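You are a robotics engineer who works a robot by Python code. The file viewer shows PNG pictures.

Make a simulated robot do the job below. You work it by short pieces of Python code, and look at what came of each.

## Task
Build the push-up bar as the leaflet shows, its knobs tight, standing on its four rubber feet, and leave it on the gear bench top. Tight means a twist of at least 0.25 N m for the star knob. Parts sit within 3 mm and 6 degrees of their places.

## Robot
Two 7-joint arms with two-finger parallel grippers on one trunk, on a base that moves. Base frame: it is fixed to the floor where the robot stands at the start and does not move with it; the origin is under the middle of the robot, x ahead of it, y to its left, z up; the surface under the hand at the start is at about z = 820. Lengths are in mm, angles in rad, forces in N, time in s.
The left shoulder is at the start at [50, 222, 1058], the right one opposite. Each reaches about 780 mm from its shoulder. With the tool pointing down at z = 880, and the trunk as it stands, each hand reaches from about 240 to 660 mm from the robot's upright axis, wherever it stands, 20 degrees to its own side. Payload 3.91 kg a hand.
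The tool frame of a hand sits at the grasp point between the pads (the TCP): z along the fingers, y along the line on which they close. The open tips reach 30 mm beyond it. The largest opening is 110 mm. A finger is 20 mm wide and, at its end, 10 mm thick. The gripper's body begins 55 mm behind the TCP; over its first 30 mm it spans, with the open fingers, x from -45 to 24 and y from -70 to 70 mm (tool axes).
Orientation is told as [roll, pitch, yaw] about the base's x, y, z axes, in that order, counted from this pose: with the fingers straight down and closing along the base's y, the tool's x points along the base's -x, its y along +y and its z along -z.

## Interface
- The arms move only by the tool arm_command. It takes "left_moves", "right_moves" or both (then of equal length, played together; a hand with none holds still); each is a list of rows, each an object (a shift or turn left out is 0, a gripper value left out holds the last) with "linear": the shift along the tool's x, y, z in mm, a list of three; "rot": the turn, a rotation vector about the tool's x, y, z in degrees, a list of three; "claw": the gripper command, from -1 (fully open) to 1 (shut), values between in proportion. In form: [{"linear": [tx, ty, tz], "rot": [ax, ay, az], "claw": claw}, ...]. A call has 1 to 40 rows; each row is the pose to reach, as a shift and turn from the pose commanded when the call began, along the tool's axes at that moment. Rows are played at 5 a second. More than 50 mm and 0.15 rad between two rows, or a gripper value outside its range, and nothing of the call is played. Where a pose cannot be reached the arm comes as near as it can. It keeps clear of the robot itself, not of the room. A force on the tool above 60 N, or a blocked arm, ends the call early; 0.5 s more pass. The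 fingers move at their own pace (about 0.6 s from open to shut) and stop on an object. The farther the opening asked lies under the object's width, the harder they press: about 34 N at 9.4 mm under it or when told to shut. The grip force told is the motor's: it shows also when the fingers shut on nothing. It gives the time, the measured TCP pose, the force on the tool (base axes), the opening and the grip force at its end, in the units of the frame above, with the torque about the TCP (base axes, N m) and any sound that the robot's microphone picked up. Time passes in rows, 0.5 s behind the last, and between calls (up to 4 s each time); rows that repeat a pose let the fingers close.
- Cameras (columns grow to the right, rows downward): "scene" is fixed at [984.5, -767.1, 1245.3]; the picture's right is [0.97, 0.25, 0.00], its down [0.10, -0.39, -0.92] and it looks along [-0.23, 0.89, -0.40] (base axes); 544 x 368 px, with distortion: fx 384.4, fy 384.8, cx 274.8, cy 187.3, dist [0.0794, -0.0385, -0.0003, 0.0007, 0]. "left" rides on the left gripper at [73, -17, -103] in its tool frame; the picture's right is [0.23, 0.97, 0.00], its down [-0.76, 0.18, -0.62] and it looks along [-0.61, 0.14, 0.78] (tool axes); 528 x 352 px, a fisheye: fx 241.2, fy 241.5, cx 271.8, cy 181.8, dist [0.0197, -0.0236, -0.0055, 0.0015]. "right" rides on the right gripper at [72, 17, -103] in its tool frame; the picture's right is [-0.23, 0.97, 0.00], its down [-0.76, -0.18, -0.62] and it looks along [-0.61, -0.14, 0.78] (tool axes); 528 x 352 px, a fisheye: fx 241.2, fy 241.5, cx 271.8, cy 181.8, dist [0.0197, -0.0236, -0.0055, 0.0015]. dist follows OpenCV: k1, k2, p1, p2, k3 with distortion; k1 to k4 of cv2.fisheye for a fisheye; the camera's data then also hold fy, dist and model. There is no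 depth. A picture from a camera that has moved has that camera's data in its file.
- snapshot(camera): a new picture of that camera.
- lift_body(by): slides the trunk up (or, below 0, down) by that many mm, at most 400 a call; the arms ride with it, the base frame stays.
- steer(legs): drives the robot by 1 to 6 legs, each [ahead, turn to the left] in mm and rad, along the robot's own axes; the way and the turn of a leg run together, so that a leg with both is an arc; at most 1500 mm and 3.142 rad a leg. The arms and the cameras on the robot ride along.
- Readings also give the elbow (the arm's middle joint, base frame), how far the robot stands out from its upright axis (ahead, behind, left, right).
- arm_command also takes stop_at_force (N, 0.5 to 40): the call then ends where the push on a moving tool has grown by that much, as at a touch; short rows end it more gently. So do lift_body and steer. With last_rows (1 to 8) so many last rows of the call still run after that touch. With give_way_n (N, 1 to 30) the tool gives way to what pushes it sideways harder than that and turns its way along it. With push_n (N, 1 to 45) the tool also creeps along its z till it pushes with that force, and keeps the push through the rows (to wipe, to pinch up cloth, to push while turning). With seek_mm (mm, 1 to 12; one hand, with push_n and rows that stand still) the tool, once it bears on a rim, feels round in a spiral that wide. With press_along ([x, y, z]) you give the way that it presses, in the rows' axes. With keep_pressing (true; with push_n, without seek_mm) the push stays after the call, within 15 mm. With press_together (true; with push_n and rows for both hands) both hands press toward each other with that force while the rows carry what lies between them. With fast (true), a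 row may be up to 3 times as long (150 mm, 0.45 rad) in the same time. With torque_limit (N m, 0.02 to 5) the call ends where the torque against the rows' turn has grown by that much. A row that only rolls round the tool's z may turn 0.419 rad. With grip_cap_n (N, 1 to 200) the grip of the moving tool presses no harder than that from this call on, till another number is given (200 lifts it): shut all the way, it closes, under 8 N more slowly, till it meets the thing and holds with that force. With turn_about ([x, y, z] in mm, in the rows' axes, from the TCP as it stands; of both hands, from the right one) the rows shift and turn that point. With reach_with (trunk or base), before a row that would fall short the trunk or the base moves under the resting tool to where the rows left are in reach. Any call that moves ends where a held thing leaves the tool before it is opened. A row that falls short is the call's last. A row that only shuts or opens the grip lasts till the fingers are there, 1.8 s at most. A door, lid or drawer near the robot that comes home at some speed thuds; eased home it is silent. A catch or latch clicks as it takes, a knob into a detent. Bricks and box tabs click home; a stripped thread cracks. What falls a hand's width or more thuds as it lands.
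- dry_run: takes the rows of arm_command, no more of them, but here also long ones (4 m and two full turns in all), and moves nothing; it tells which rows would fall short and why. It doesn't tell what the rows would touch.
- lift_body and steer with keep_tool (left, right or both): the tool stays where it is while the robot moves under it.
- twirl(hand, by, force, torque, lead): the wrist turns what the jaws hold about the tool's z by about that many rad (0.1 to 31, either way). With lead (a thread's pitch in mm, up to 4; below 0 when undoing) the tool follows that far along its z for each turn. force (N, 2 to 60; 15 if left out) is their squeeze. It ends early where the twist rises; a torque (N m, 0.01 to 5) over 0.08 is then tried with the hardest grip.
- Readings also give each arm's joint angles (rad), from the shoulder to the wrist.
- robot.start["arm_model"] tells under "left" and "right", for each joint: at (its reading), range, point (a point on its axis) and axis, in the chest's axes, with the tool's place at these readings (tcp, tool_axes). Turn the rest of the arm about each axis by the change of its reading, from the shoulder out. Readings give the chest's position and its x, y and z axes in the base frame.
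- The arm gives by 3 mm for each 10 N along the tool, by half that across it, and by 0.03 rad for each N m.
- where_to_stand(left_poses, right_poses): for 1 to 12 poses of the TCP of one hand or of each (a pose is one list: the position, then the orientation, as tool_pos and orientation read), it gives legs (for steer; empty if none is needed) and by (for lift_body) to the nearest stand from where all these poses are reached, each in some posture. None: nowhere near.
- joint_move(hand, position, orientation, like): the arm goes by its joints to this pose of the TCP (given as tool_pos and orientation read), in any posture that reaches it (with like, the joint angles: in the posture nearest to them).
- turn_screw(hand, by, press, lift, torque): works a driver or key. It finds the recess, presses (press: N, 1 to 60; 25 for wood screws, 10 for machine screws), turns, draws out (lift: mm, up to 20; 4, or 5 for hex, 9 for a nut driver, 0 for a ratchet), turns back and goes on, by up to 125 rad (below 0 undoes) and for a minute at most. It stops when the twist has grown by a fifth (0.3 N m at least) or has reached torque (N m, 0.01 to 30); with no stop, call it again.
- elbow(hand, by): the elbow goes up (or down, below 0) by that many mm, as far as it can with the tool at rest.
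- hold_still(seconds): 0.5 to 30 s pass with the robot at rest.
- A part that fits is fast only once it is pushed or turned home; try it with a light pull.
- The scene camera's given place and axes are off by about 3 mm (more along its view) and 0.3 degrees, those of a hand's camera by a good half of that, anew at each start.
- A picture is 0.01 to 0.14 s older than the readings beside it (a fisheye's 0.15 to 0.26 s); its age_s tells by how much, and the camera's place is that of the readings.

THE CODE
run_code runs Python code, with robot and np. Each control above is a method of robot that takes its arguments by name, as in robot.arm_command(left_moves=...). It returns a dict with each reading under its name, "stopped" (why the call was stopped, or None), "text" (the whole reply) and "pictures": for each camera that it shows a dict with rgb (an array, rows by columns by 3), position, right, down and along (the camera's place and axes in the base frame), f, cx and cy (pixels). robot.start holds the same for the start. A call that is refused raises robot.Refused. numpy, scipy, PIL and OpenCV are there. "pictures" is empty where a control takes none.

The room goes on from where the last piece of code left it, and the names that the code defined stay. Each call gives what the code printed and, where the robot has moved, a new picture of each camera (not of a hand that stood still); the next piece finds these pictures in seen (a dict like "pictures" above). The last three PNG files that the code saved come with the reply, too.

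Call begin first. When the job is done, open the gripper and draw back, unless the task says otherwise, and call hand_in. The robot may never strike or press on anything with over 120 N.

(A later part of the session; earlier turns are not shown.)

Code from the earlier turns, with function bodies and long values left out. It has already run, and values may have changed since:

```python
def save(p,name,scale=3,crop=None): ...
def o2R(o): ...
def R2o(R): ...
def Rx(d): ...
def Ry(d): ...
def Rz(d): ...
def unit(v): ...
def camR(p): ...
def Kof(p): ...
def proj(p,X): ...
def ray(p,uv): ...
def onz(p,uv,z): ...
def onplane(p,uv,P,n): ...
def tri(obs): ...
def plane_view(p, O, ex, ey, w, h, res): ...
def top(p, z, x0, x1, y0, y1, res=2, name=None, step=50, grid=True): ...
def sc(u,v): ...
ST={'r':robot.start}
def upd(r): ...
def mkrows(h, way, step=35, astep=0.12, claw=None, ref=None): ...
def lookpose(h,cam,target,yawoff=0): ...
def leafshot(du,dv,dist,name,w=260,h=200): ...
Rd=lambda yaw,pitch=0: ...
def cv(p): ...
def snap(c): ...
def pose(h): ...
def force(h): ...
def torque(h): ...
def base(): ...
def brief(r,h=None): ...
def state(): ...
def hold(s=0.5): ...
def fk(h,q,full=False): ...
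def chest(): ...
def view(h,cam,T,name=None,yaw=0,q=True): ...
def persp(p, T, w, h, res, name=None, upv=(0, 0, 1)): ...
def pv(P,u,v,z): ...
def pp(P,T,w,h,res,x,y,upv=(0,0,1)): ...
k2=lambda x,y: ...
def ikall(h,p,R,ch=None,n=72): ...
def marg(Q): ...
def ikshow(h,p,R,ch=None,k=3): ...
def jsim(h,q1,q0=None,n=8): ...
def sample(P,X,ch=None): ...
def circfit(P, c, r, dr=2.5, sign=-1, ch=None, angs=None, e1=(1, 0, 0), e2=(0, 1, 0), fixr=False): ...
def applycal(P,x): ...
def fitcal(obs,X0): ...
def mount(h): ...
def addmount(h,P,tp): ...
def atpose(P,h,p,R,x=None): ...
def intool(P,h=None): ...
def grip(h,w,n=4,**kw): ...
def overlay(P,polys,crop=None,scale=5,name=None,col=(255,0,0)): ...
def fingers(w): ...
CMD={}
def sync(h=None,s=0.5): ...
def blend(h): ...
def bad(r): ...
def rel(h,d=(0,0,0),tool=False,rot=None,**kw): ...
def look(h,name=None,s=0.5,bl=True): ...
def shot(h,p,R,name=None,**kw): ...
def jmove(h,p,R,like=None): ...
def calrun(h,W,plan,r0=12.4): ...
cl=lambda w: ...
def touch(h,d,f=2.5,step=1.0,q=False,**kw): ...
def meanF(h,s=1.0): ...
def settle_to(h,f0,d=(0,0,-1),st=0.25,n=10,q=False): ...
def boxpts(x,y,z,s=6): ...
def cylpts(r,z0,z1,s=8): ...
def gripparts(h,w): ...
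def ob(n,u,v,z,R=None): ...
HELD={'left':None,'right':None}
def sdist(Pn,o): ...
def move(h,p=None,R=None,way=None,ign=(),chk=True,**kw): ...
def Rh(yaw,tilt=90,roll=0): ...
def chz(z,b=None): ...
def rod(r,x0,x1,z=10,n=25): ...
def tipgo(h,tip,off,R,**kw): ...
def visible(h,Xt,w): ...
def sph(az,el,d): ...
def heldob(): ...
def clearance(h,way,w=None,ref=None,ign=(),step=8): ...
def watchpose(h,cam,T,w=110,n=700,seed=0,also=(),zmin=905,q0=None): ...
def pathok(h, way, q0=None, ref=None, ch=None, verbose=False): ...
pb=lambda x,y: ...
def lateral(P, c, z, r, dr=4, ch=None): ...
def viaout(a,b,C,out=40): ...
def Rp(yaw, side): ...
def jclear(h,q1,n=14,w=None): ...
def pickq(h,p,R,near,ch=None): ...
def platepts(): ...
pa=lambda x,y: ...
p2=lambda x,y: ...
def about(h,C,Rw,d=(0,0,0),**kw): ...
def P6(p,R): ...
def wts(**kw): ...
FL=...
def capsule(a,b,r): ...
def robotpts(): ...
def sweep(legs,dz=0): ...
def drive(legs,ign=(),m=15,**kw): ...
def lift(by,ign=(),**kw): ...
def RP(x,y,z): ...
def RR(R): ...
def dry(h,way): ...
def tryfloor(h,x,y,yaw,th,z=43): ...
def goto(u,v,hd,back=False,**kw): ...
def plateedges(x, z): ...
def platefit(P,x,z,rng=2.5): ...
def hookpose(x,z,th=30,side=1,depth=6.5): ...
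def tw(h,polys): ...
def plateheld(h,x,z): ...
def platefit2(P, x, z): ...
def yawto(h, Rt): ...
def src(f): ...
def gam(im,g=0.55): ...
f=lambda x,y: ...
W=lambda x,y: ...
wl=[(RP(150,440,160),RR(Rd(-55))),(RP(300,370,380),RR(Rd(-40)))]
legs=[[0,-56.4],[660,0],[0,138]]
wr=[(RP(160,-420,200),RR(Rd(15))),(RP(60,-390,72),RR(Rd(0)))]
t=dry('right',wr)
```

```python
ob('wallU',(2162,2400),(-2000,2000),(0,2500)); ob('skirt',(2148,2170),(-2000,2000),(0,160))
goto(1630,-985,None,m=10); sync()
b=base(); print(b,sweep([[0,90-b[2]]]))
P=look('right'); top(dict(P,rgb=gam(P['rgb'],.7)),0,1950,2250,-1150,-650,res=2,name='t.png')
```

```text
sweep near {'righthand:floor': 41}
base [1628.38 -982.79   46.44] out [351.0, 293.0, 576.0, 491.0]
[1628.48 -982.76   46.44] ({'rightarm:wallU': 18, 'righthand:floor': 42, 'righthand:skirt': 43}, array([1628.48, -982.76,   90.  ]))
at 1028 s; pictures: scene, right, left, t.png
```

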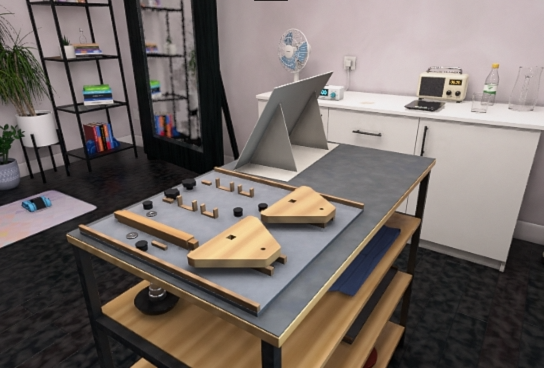

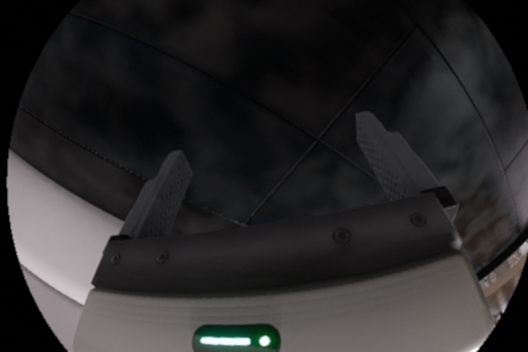

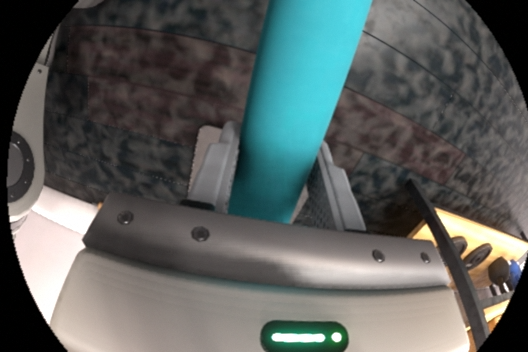

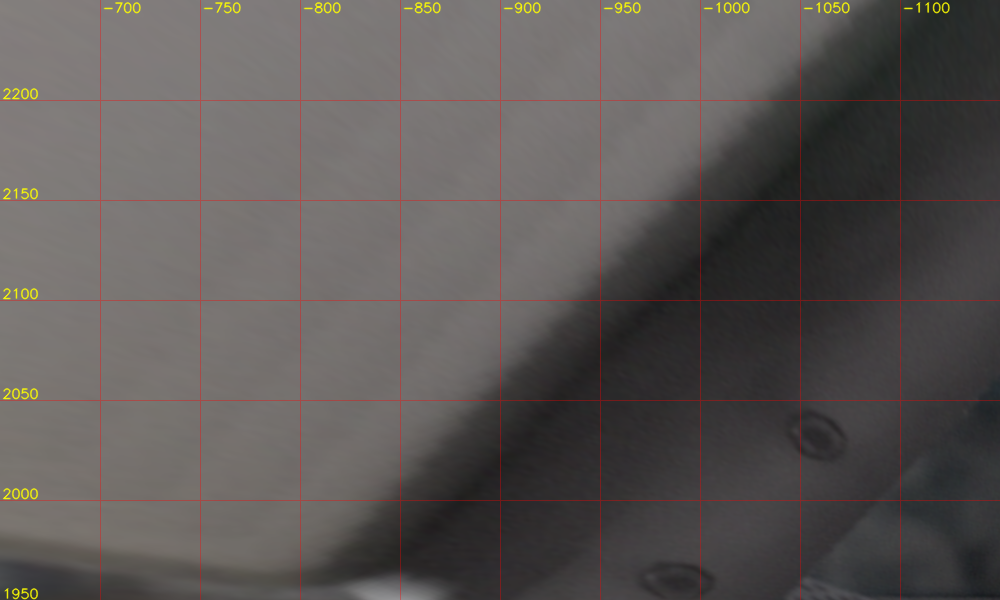

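```python
drive([[0,41]],m=10); sync(); state()
P=look('right'); Pg=dict(P,rgb=gam(P['rgb'],.7)); save(Pg,'a.png',2); top(Pg,16,2000,2200,-1050,-750,res=3.5,name='t.png',step=25); print(P['position'],CMD['right'][0])
```

```text
sweep near {'rightarm:wallU': 18, 'righthand:floor': 42, 'righthand:skirt': 43}
base [1633.57 -983.12   86.95] out [351.0, 293.0, 576.0, 491.0]
base [1633.57 -983.12   86.95] out [351.0, 293.0, 576.0, 491.0] trunk [-5.0, 478.0] chest [1630.38 -983.06  762.7 ]
left [1.086, 1.422, -1.763, 2.023, 1.164, -1.014, 0.026] elbow [1122.08 -851.27  729.2 ]
right [-0.061, 0.831, -1.412, 1.028, 0.279, -0.204, 1.185] elbow [2058.13 -967.23  547.7 ]
[ 2002.76 -1014.3    172.53] [2024.48 -944.13   71.7 ]
at 1032 s; pictures: scene, right, left, a.png, t.png
```

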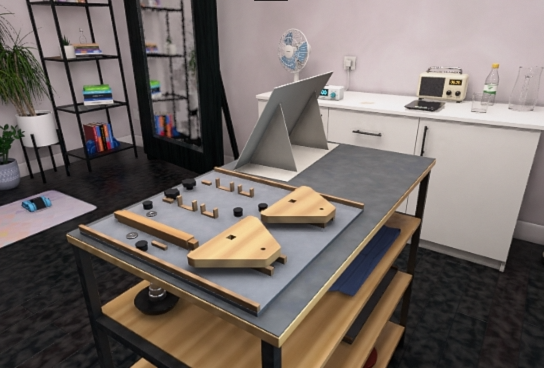

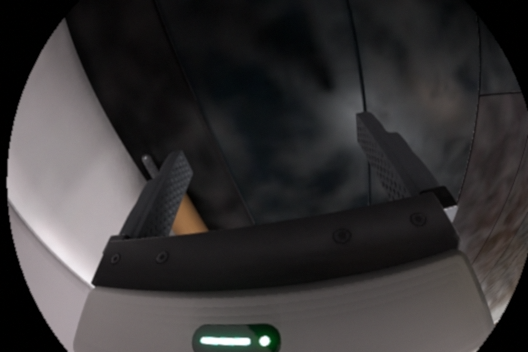

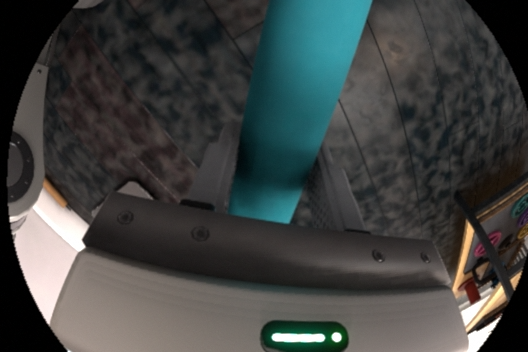

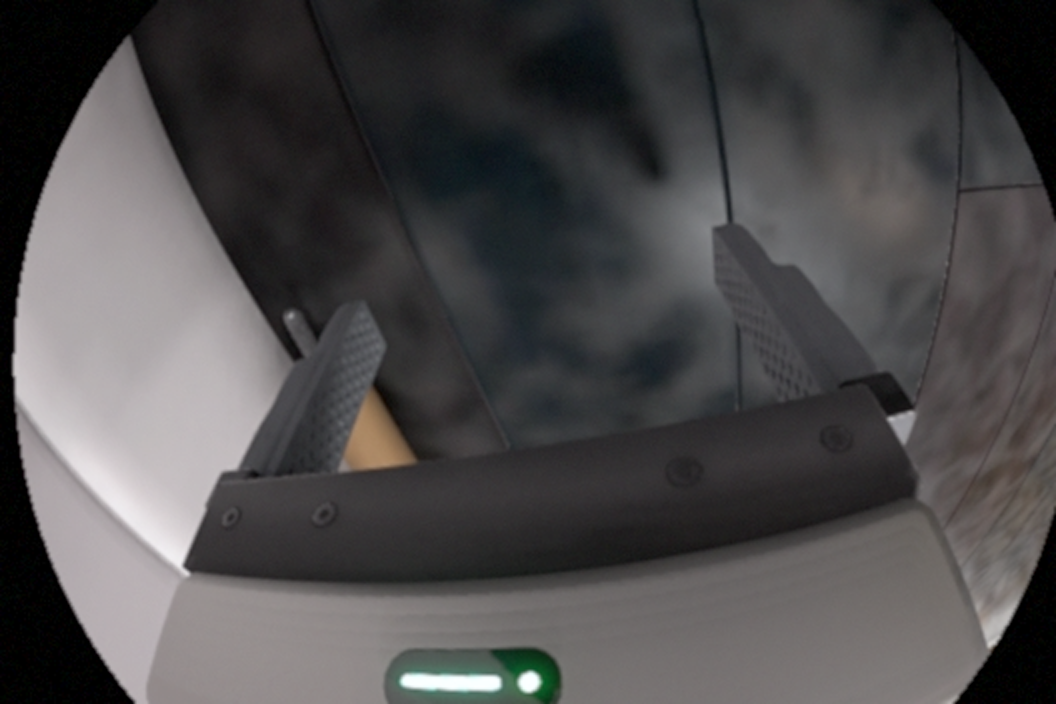

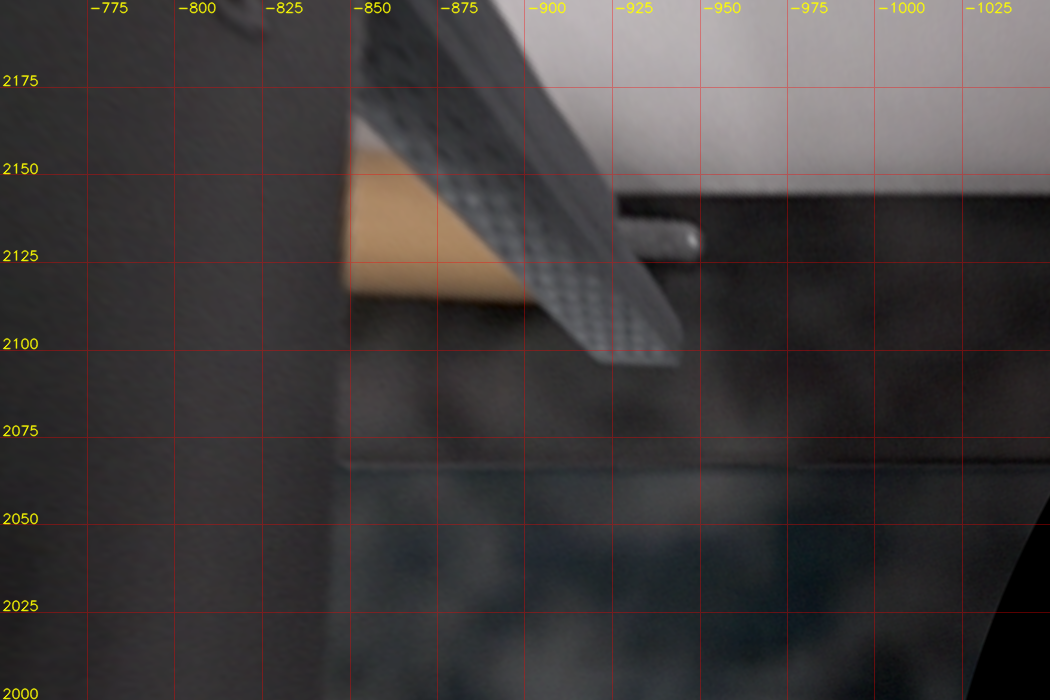

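```python
print(onz(P,(103,141),0).round(),onplane(P,(30,223),(2159,0,0),(1,0,0)).round())
ob('skirt',(2159,2175),(-2000,2000),(0,160)); ob('wallU',(2168,2400),(-2000,2000),(0,2500))
lift(-4,ign=('floor',)); sync()
Rw=Ry(-3)@Rd(90)
print(dry('right',[([2083,-938,62],Rw),([2083,-938,36],Rw)]))
move('right',[2074,-938,62],Rw,step=8,stop_at_force=4); state()
P=look('right'); Pg=dict(P,rgb=gam(P['rgb'],.7)); save(Pg,'a.png',2); top(Pg,16,2060,2200,-1020,-850,res=6,name='t.png',step=10)
```

```text
[2180. -973.    0.] [2159. -982.  119.]
chest z 759.0 [-1.0, 482.0]
('every row is in reach', 2)
  near {'finger:skirt': 11.9}
right p [2072.8 -939.4   63.4] z [ 0.05 -0.   -1.  ] x [-0. -1.  0.] F [-0.2  0.3  0.3] T [ 0.02 -0.03  0.  ] w 109.8 g 0.0
  | stops so far: 1
base [1633.57 -983.12   86.95] out [351.0, 293.0, 576.0, 511.0] trunk [-1.0, 482.0] chest [1629.55 -982.5   759.  ]
left [1.086, 1.422, -1.763, 2.023, 1.164, -1.014, 0.026] elbow [1123.13 -852.49  725.6 ]
right [0.028, 0.817, -1.552, 0.867, 0.375, -0.113, 1.129] elbow [2057.93 -947.31  538.5 ]
at 1038 s; pictures: scene, right, left, a.png, t.png
```

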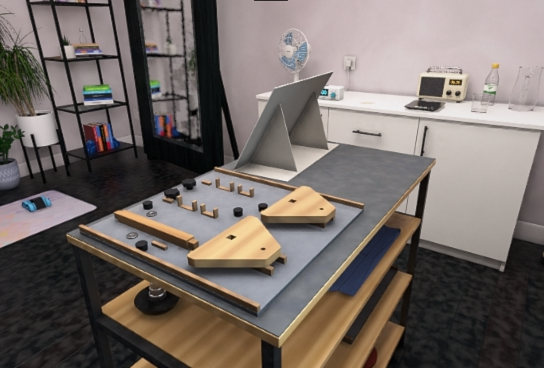

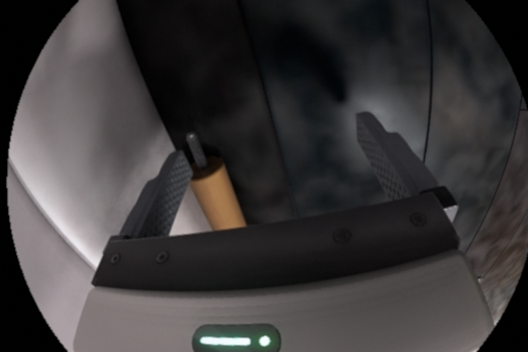

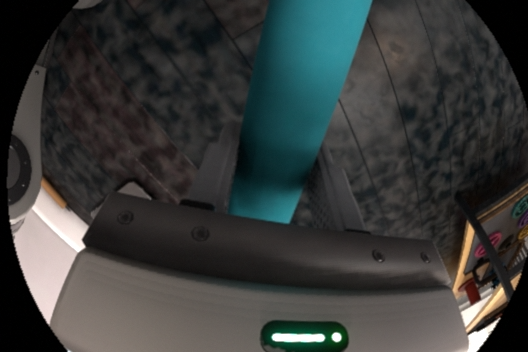

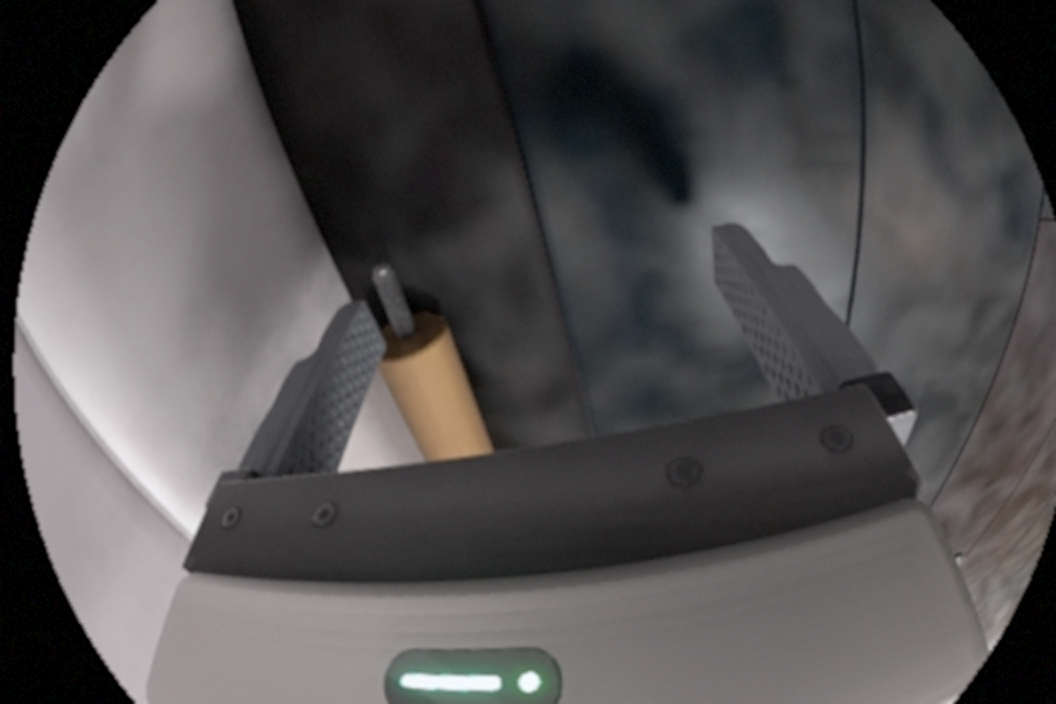

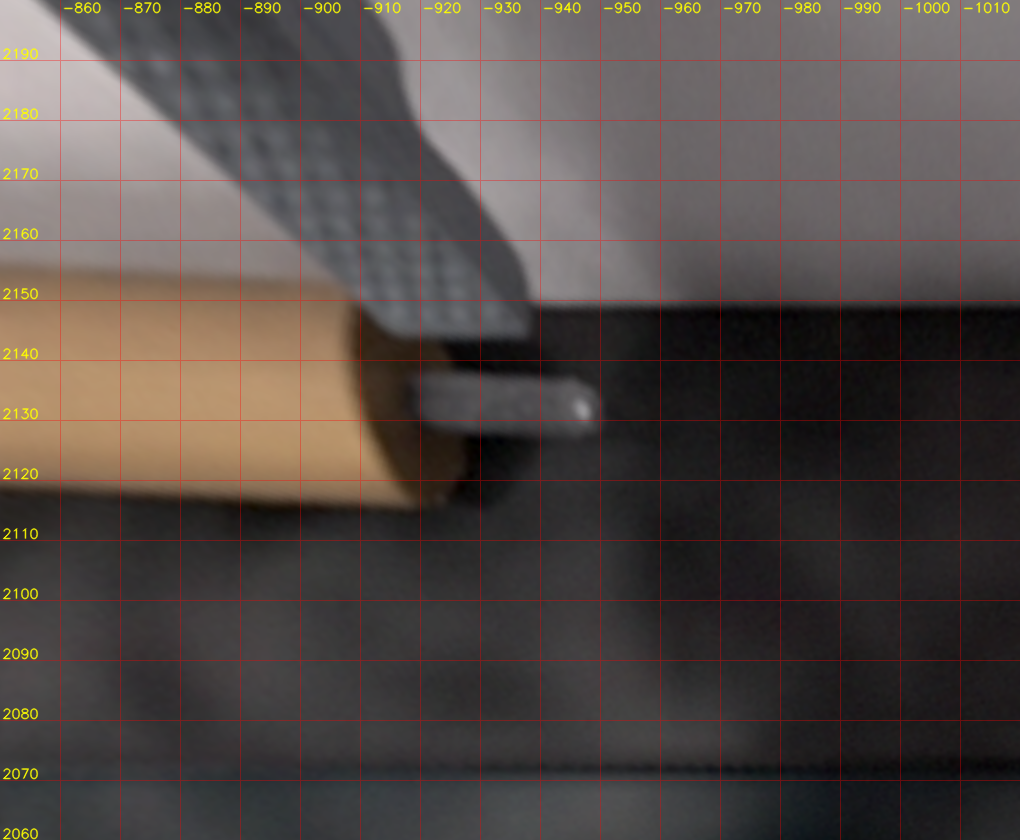

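```python
d=np.array([2083.5,-935,CMD['right'][0][2]])-CMD['right'][0]
if not touch('right',d,f=2.5,step=1.5):
    touch('right',(0,0,37-CMD['right'][0][2]),f=2.5,step=1.5)
P=look('right'); Pg=dict(P,rgb=gam(P['rgb'],.7)); save(Pg,'a.png',2)
```

```text
touch: no contact cmd [2083.5 -935.    62.8]
right p [2083.5 -934.2   62.1] z [ 0.05 -0.   -1.  ] x [-0. -1.  0.] F [-0.3  0.2  0.1] T [-0.01  0.01 -0.01] w 109.8 g 0.1
  | stops so far: 1
touch: no contact cmd [2083.5 -935.    37. ]
right p [2085.1 -936.    36.2] z [ 0.05 -0.   -1.  ] x [-0. -1.  0.] F [ 0.1 -0.7  0.7] T [-0.02 -0.02  0.  ] w 109.8 g 0.1
  | stops so far: 1
at 1045 s; pictures: scene, right, a.png
```

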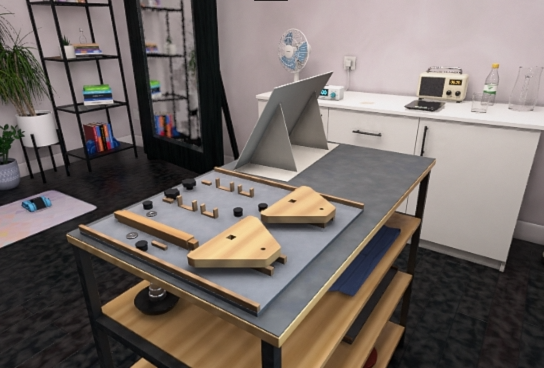

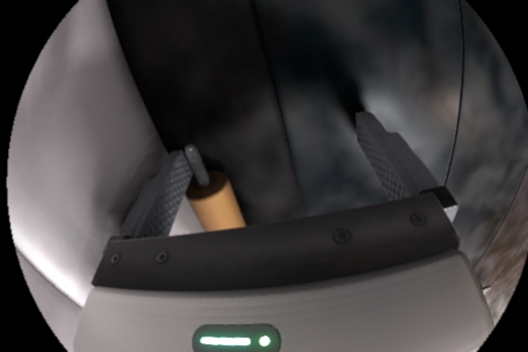

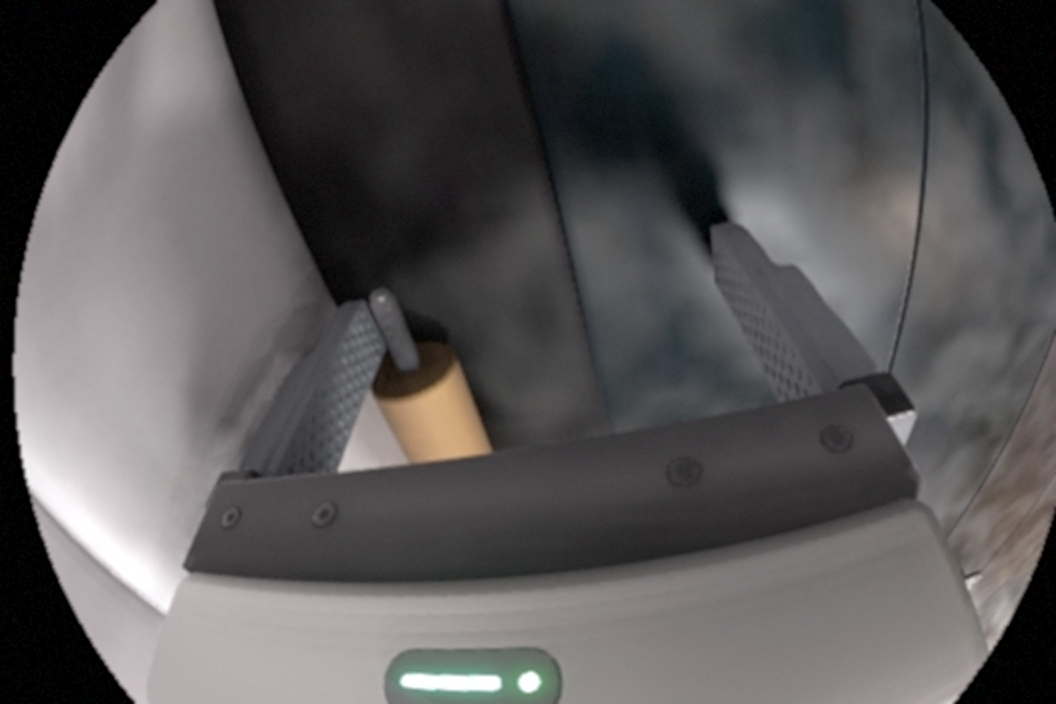

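```python
touch('right',(-40,0,0),f=4,step=1.1)
P=look('right',s=1.5); Pg=dict(P,rgb=gam(P['rgb'],.7)); top(Pg,16,2000,2200,-1000,-780,res=4.5,name='t.png',step=20)
```

```text
touch: no contact cmd [2044.1 -935.4   36.8]
right p [2042.9 -936.6   36.7] z [ 0.05 -0.   -1.  ] x [-0. -1.  0.] F [-0.2  0.   0.8] T [-0.02 -0.05 -0.01] w 109.8 g 0.1
  | stops so far: 1
at 1055 s; pictures: scene, right, t.png
```

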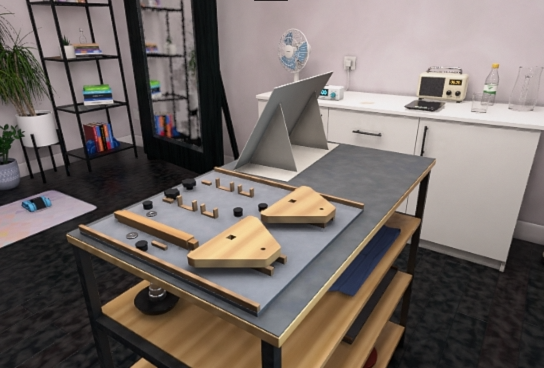

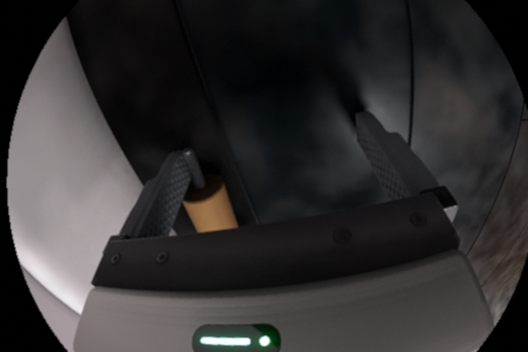

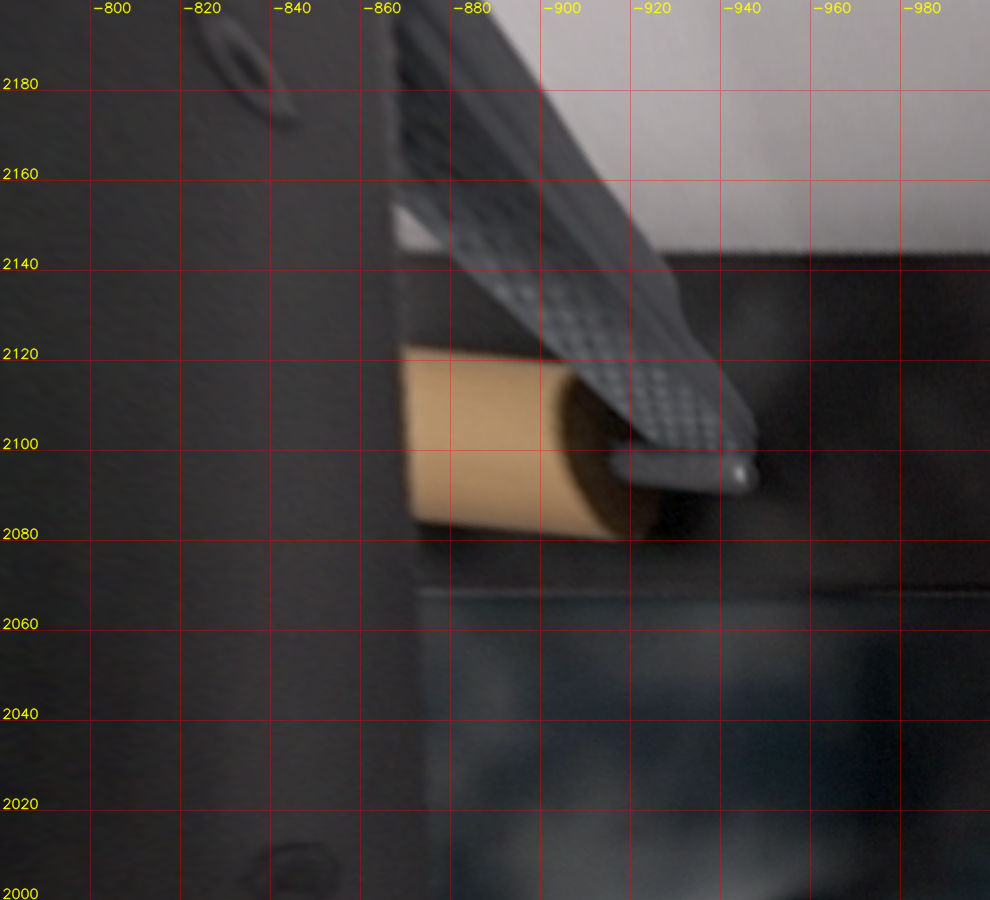

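```python
print(dry('right',[(CMD['right'][0]+[-36,0,0],None)]))
touch('right',(-36,0,0),f=4,step=1.0)
hold(1)
rel('right',(8,0,0),step=2,chk=False,q=True)
move('right',way=[(CMD['right'][0]+[0,0,36],None),([2035,-865,78],Rd(85))],step=10,q=True)
P=look('right',s=1); Pg=dict(P,rgb=gam(P['rgb'],.7)); top(Pg,16,1980,2180,-980,-700,res=3.8,name='t.png',step=20); state()
```

```text
('every row is in reach', 1)
touch: no contact cmd [2007.8 -935.7   36.8]
right p [2008.5 -935.4   36.9] z [ 0.05 -0.   -1.  ] x [-0. -1.  0.] F [ 0.2  0.2 -0.2] T [0.01 0.   0.  ] w 109.8 g 0.1
  | stops so far: 1
base [1633.57 -983.12   86.95] out [351.0, 293.0, 576.0, 493.0] trunk [-1.0, 482.0] chest [1629.55 -982.5   759.3 ]
left [1.086, 1.422, -1.763, 2.023, 1.162, -1.014, 0.026] elbow [1123.18 -850.78  724.9 ]
right [0.267, 0.838, -1.735, 1.025, 0.73, -0.218, 0.998] elbow [2066.49 -903.97  552.3 ]
at 1070 s; pictures: scene, right, t.png
```

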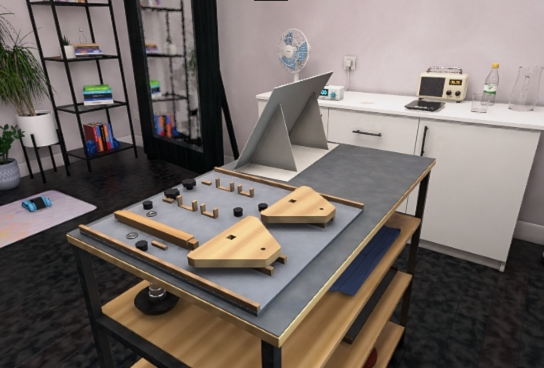

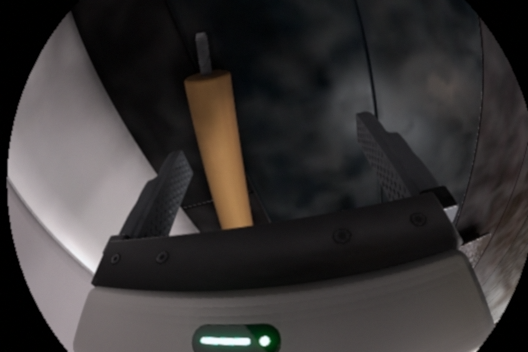

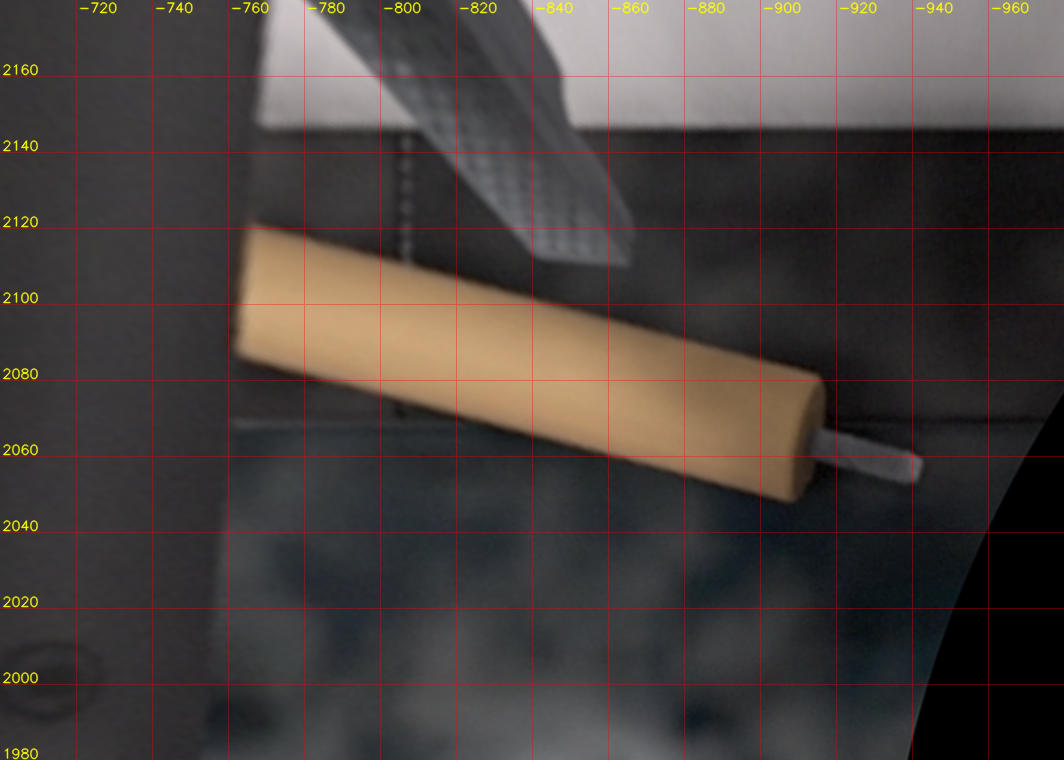

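```python
Rg=Ry(-3)@Rd(75.4)
move('right',[2072,-879,75],Rg,claw=cl(60),step=8,extra=2)
print(dry('right',[([2072.3,-879,35],None)]), clearance('right',[([2072.3,-879,35],None)]))
P=look('right'); save(dict(P,rgb=gam(P['rgb'],.7)),'a.png',2)
if not touch('right',(0.3,0,-40),f=3,step=2):
    grip('right',10,n=8,grip_cap_n=30)
```

```text
near {'body:skirt': 10.9}
right p [2073.2 -878.7   76. ] z [ 0.05 -0.   -1.  ] x [-0.25 -0.97 -0.01] F [ 0.8  0.4 -0.4] T [0.04 0.01 0.03] w 69.9 g 0.1
  | stops so far: 1
('every row is in reach', 1) {'finger:floor': 3.1, 'body:skirt': 10.6}
touch: no contact cmd [2072.5 -879.    35.2]
right p [2072.9 -877.8   35.8] z [ 0.05 -0.   -1.  ] x [-0.25 -0.97 -0.01] F [0.1 0.3 0.2] T [-0.01 -0.   -0.02] w 60.0 g 0.2
  | stops so far: 1
right p [2072.9 -877.8   35.7] z [ 0.05  0.   -1.  ] x [-0.25 -0.97 -0.01] F [ 0.1 -1.   0.5] T [ 0.1   0.01 -0.04] w 30.8 g 30.7
  | stops so far: 1
at 1080 s; pictures: scene, right, a.png
```

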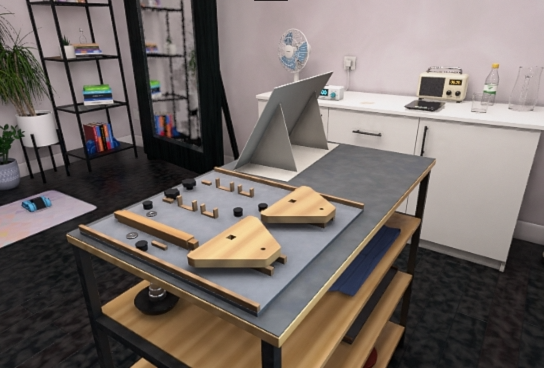

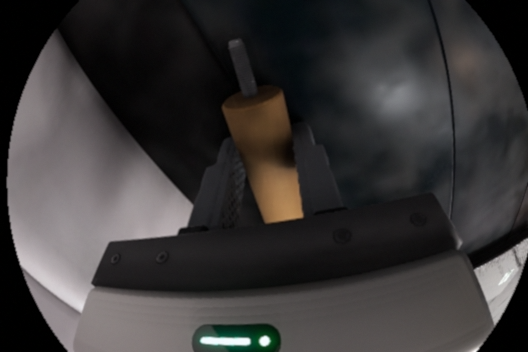

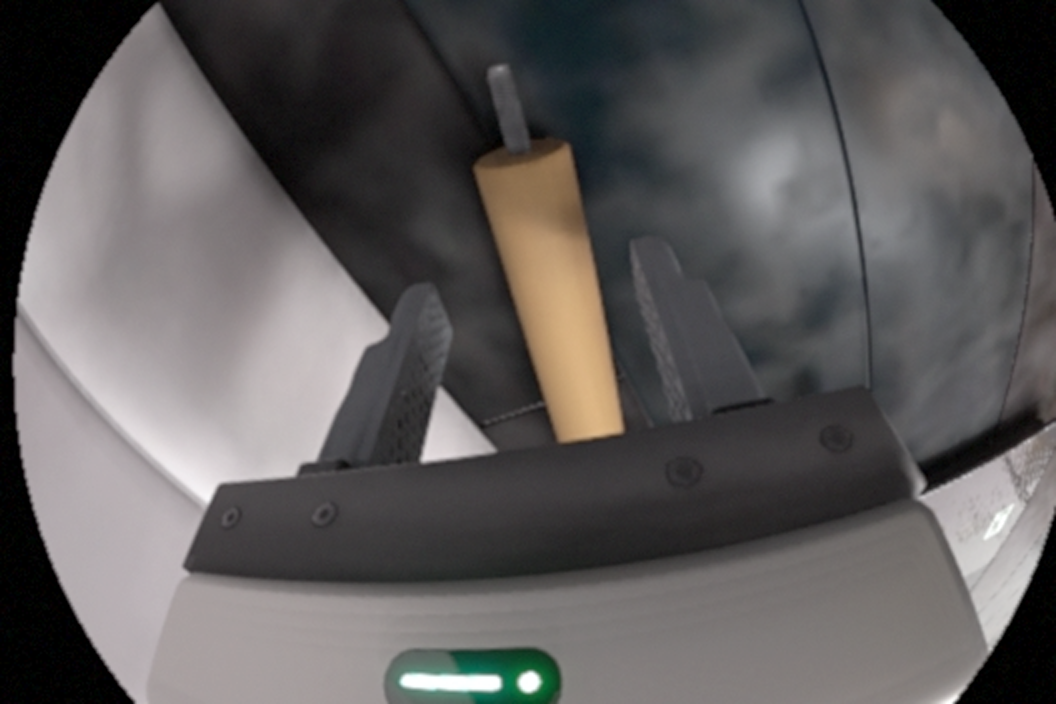

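```python
p0=CMD['right'][0]
w_=[(p0+[0,0,6],None),([2032,-962,41],Rd(87))]
print(dry('right',w_+[([2032,-962,34],None),([2036,-887,33],None)]))
move('right',way=w_,step=5,astep=0.03,stop_at_force=5)
touch('right',(0,0,-6.5),f=2.5,step=1)
grip('right',56,n=5)
move('right',[2036,-886,35],Rd(87),step=8,stop_at_force=4)
P=look('right'); Pg=dict(P,rgb=gam(P['rgb'],.7)); top(Pg,16,1960,2120,-1060,-780,res=3.8,name='t.png',step=20)
```

```text
('every row is in reach', 6)
  near {'finger:floor': 10.3, 'body:skirt': 10.4}
right p [2032.1 -960.3   40.2] z [-0. -0. -1.] x [-0.06 -1.    0.  ] F [-0.2  0.3 -1.7] T [-0.1  -0.    0.06] w 30.8 g 30.1
  | stops so far: 1
touch: STOP stopped in row 7 (right hand): the force on the tool changed by as much as was asked; the  cmd [2032. -962.   35.]
right p [2032.8 -962.4   35.4] z [-0.  0. -1.] x [-0.05 -1.   -0.  ] F [-0.2  0.5 -0.2] T [ 0.24 -0.    0.01] w 30.8 g 30.1
  | stops so far: 1
right p [2032.7 -962.5   35.4] z [ 0.  0. -1.] x [-0.05 -1.   -0.  ] F [-0.3  0.6  0.9] T [-0.01  0.01 -0.03] w 55.9 g 0.0
  | stops so far: 1
  near {'finger:floor': 5.5}
right p [2036.4 -884.4   35. ] z [ 0.  0. -1.] x [-0.05 -1.   -0.  ] F [-0.8 -0.4  0.3] T [-0.01  0.01  0.02] w 55.9 g 0.1
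  | stops so far: 1
at 1093 s; pictures: scene, right, t.png
```

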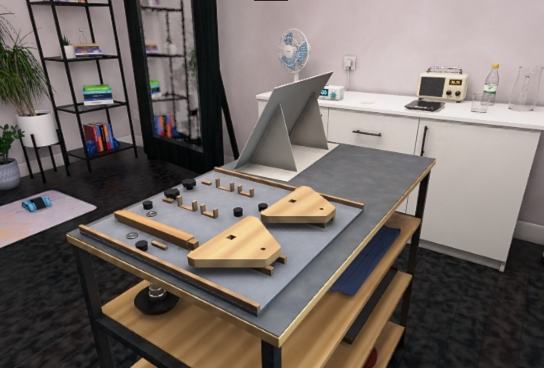

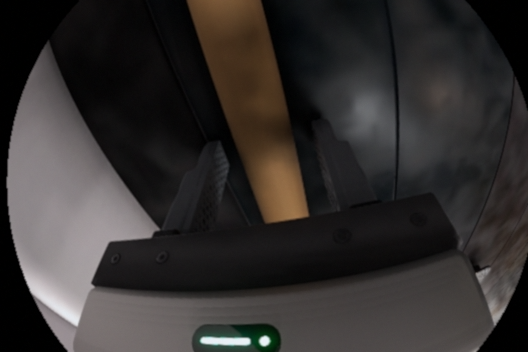

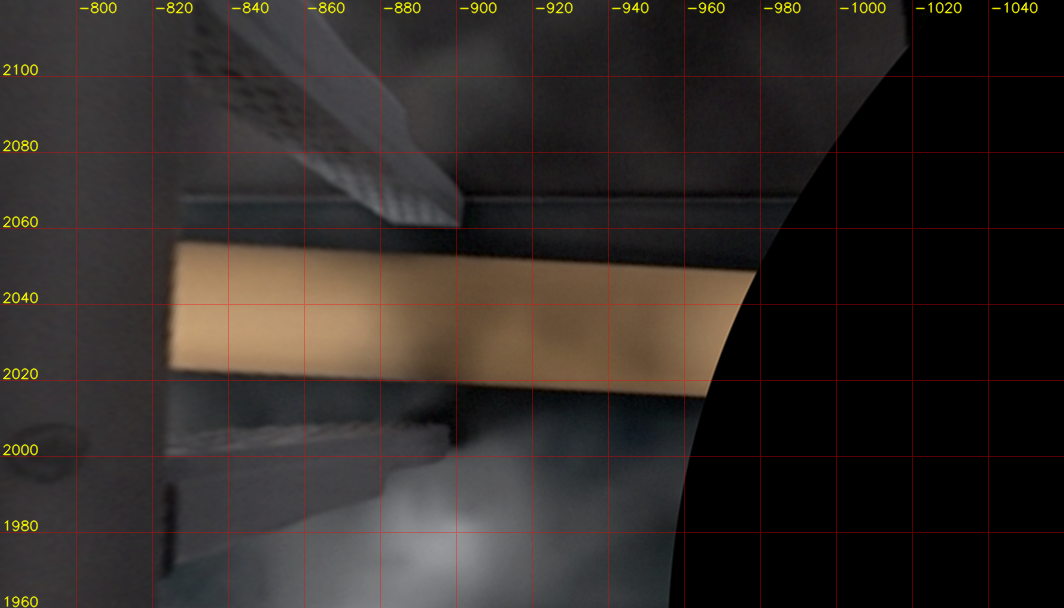

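```python
touch('right',(0.3,0,-2.2),f=2.5,step=1,q=True)
grip('right',10,n=8,grip_cap_n=34)
rel('right',(-10,0,55),step=8,chk=False)
HELD['right']=np.vstack([rod(16,-110,110,z=16.5),rod(4,-140,140,z=16.5)]); FL.pop('bar',None)
state(); legs=[[0,48],[470,0]]; print(sweep(legs))
```

```text
right p [2037.4 -885.4   32.8] z [-0.    0.01 -1.  ] x [-0.05 -1.   -0.01] F [ 0.7 -0.9  0.4] T [ 0.23 -0.02 -0.04] w 30.7 g 33.5
  | stops so far: 1
right p [2025.7 -884.9   88.8] z [-0.  0. -1.] x [-0.05 -1.   -0.  ] F [-0.4 -0.4 -1.9] T [0.03 0.02 0.03] w 30.7 g 33.5
  | stops so far: 1
base [1633.57 -983.12   86.95] out [351.0, 293.0, 576.0, 502.0] trunk [-1.0, 481.0] chest [1629.64 -982.47  759.2 ]
left [1.086, 1.422, -1.763, 2.023, 1.162, -1.014, 0.026] elbow [1123.18 -850.78  724.9 ]
right [0.115, 0.895, -1.525, 1.147, 0.541, -0.293, 1.018] elbow [2076.82 -932.14  559.4 ]
({'rightarm:wallU': 14, 'righthand:scale': 27}, array([1301.51, -650.51,  134.95]))
at 1098 s; pictures: scene, right
```

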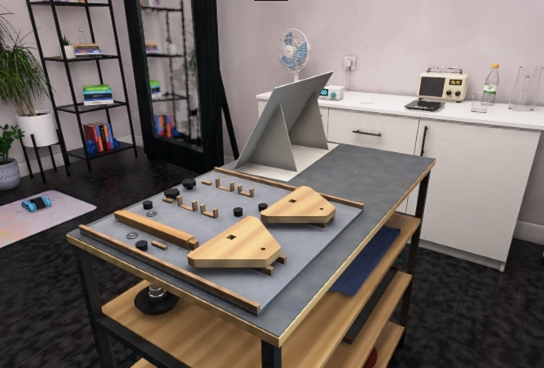

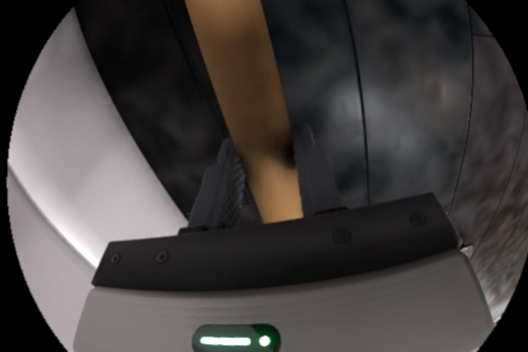

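```python
lift(40); sync()
legs=[[0,60],[520,0]]; print(sweep(legs))
drive(legs,m=10); sync(); state()
print(ST['r']['left_grip_width'],ST['r']['right_grip_width'])
```

```text
chest z 799.4 [-41.0, 441.0]
({'rightarm:wallU': 14}, array([1197.7 , -699.55,  146.95]))
  sweep near {'rightarm:wallU': 14}
base [1188.94 -707.89  147.63] out [351.0, 293.0, 576.0, 502.0]
base [1188.81 -707.82  147.63] out [351.0, 293.0, 576.0, 502.0] trunk [-41.0, 442.0] chest [1189.26 -701.75  798.6 ]
left [1.103, 1.422, -1.78, 2.023, 1.164, -1.012, 0.028] elbow [  822.25 -1082.27   761.7 ]
right [0.106, 0.897, -1.511, 1.147, 0.546, -0.297, 1.004] elbow [1363.83 -288.81  600.  ]
40.9 30.7
at 1107 s; pictures: scene, right, left
```

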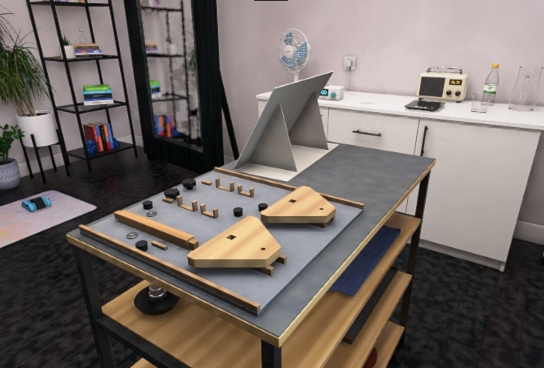

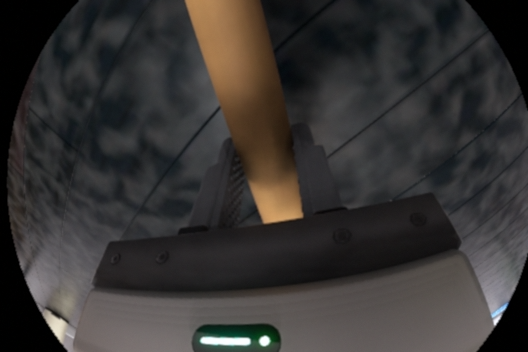

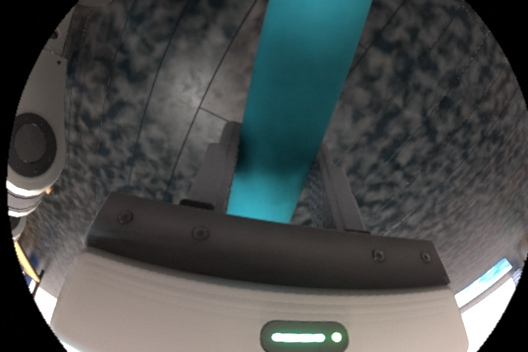

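```python
lift(345); sync()
wl=[(RP(390,350,1000),RR(Rd(-40)))]
wr=[(RP(250,-430,620),RR(Rd(28))),(RP(390,-350,1000),RR(Rd(40)))]
for h,w_ in (('left',wl),('right',wr)):
    t=dry(h,w_); print(t,clearance(h,w_))
    if t[0].startswith('every'): move(h,way=w_,step=25)
state()
```

```text
chest z 1142.5 [-386.0, 97.0]
('every row is in reach', 5) {}
left p [ 667.9 -788.8  999.4] z [-0. -0. -1.] x [ 0.3  -0.95  0.  ] F [ 0.3  0.4 -0.9] T [-0.03 -0.02 -0.02] w 40.9 g 19.3
  | stops so far: 1
('every row is in reach', 11) {}
right p [1043.9 -198.4 1001.6] z [ 0.    0.01 -1.  ] x [0.99 0.13 0.01] F [ 0.1  0.1 -2.3] T [ 0.03 -0.01 -0.02] w 30.7 g 33.8
  | stops so far: 1
base [1188.91 -707.79  147.63] out [447.0, 293.0, 567.0, 567.0] trunk [-386.0, 97.0] chest [1188.67 -702.48 1146.1 ]
left [1.531, 1.292, -1.381, 1.923, 1.611, -1.719, -0.066] elbow [  794.01 -1044.5   1147.5 ]
right [1.363, 1.271, -1.176, 1.927, 1.578, -1.778, -0.052] elbow [1326.72 -197.   1134.4 ]
at 1121 s; pictures: scene, right, left
```

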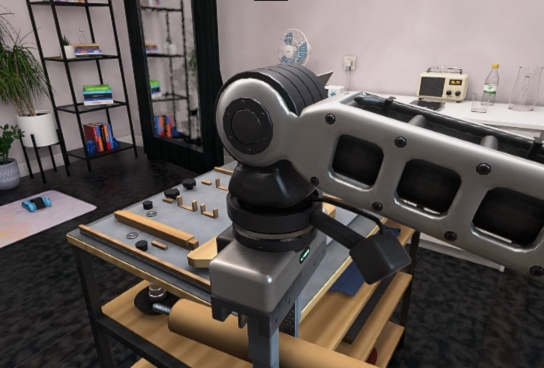

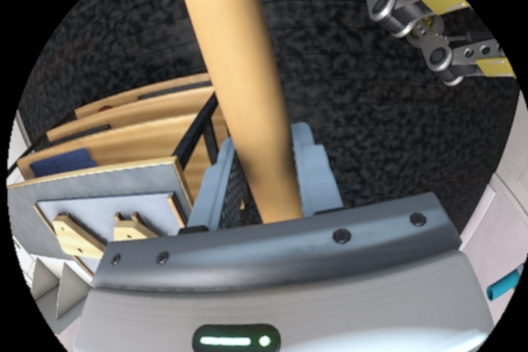

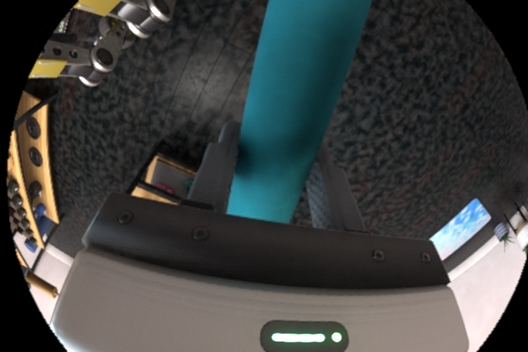

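```python
def segd(a,b,c,z0=860,z1=1112):
    t=np.linspace(0,1,40)[:,None]; Pn=a+(b-a)*t; return np.sqrt(((Pn[:,:2]-c)**2).sum(1)+np.maximum(0,Pn[:,2]-z1)**2).min()
for bu in (765,800):
  for cz in (1120,1180):
    ch=chz(cz,[bu,-358,90])
    for mu in (762,790,812):
        p,R=hookpose([mu,294.5,0],862,side=1); Q,E=ikall('right',p,R,ch,72); Wr=p-190*R[:,2]
        if not len(Q): print(bu,cz,mu,'none'); continue
        k=np.abs(E[:,2]-cz).argmin(); print(bu,cz,mu,'wrist',Wr.round(),'elbow',E[k].round(),'m %.2f'%marg(Q[k]),'axis dist to bar %.0f'%segd(Wr,E[k],np.array([825,86])))
for bu in (740,765,800):
    print('base',bu)
    for nm,h,p,R,cz in [('knobtop','left',[825,86,1150],Rd(20),1230),('knob1','left',[459,193,868],Rd(60),1120),('knob2','left',[446,265,868],Rd(60),1080),('sleeve','left',[529,245,863],Rd(90),1100),('squeeze','right',[791,66,972],Rh(90),1230),('flip','right',[791,66,1030],Rh(90),1230),('sleeveTop','left',[820,78,1232],Rh(55),1230),('footA','left',[448,124,862],Rd(60),1150)]:
        Q,E=ikall(h,p,R,chz(cz,[bu,-358,90]),48); print('  ',nm,cz,'none' if not len(Q) else (Q[marg(Q).argmax()],round(marg(Q).max(),2)))
```

```text
765 1120 762 wrist [ 817.  190. 1051.] elbow [1012.  -11. 1123.] m 0.55 axis dist to bar 67
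765 1120 790 wrist [ 845.  190. 1051.] elbow [1038.  -14. 1119.] m 0.64 axis dist to bar 86
765 1120 812 wrist [ 867.  190. 1051.] elbow [1054.  -17. 1124.] m 0.66 axis dist to bar 101
765 1180 762 wrist [ 817.  190. 1051.] elbow [ 981.  -10. 1180.] m 0.31 axis dist to bar 60
765 1180 790 wrist [ 845.  190. 1051.] elbow [1007.  -10. 1181.] m 0.35 axis dist to bar 81
765 1180 812 wrist [ 867.  190. 1051.] elbow [1029.  -13. 1178.] m 0.40 axis dist to bar 98
800 1120 762 wrist [ 817.  190. 1051.] elbow [1013.  -10. 1123.] m 0.43 axis dist to bar 67
800 1120 790 wrist [ 845.  190. 1051.] elbow [1041.  -10. 1121.] m 0.53 axis dist to bar 87
800 1120 812 wrist [ 867.  190. 1051.] elbow [1062.  -12. 1116.] m 0.60 axis dist to bar 102
800 1180 762 wrist [ 817.  190. 1051.] elbow [ 977.  -13. 1180.] m 0.21 axis dist to bar 58
800 1180 790 wrist [ 845.  190. 1051.] elbow [1011.  -10. 1178.] m 0.32 axis dist to bar 82
800 1180 812 wrist [ 867.  190. 1051.] elbow [1033.  -10. 1177.] m 0.37 axis dist to bar 99
base 740
   knobtop 1230 (array([ 1.86, -0.07, -1.6 ,  1.16,  1.86, -1.64,  0.02]), np.float64(0.33))
   knob1 1120 (array([ 1.58,  0.69, -1.81,  1.18,  1.67, -1.36, -0.04]), np.float64(0.65))
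   knob2 1080 (array([ 1.52,  0.37, -1.53,  0.49,  1.53, -1.54, -0.4 ]), np.float64(0.46))
   sleeve 1100 (array([ 1.59,  0.36, -1.84,  0.8 ,  1.77, -1.4 ,  0.42]), np.float64(0.61))
   squeeze 1230 (array([ 0.46,  0.45, -1.4 ,  1.96, -1.04, -1.4 ,  1.55]), np.float64(0.56))
   flip 1230 (array([ 0.7 ,  0.47, -1.53,  2.12, -0.85, -1.59,  1.49]), np.float64(0.39))
   sleeveTop 1230 (array([ 0.6 , -0.08, -0.76,  2.2 , -0.09, -1.17,  0.38]), np.float64(0.31))
   footA 1150 (array([ 1.54,  0.89, -1.85,  1.54,  1.56, -1.26,  0.13]), np.float64(0.71))
base 765
   knobtop 1230 (array([ 1.97,  0.  , -1.75,  1.26,  2.01, -1.53, -0.01]), np.float64(0.4))
   knob1 1120 (array([ 1.6 ,  0.72, -1.85,  1.16,  1.69, -1.34, -0.1 ]), np.float64(0.66))
   knob2 1080 (array([ 1.45,  0.35, -1.16,  0.41,  1.19, -1.61, -0.5 ]), np.float64(0.38))
   sleeve 1100 (array([ 1.6 ,  0.4 , -1.87,  0.8 ,  1.8 , -1.38,  0.37]), np.float64(0.62))
   squeeze 1230 (array([ 0.36,  0.34, -1.3 ,  1.9 , -1.11, -1.33,  1.48]), np.float64(0.61))
   flip 1230 (array([ 0.58,  0.37, -1.42,  2.06, -0.92, -1.53,  1.39]), np.float64(0.45))
   sleeveTop 1230 (array([ 0.52, -0.1 , -0.66,  2.26, -0.02, -1.17,  0.25]), np.float64(0.25))
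   footA 1150 (array([ 1.42,  0.95, -1.68,  1.52,  1.5 , -1.34,  0.05]), np.float64(0.67))
base 800
   knobtop 1230 (array([ 2.02,  0.11, -1.82,  1.38,  2.05, -1.48, -0.03]), np.float64(0.51))
   knob1 1120 (array([ 1.62,  0.76, -1.9 ,  1.11,  1.74, -1.32, -0.19]), np.float64(0.67))
   knob2 1080 none
   sleeve 1100 (array([ 1.62,  0.45, -1.92,  0.78,  1.84, -1.37,  0.29]), np.float64(0.64))
   squeeze 1230 (array([ 0.38,  0.23, -1.32,  1.81, -1.12, -1.35,  1.46]), np.float64(0.63))
   flip 1230 (array([ 0.48,  0.23, -1.33,  1.97, -1.  , -1.46,  1.31]), np.float64(0.54))
   sleeveTop 1230 (array([ 0.4 , -0.2 , -0.49,  2.34,  0.09, -1.21, -0.02]), np.float64(0.18))
   footA 1150 (array([ 1.46,  1.  , -1.74,  1.47,  1.54, -1.31, -0.05]), np.float64(0.7))
at 1121 s; pictures: none, as the robot has not moved
```

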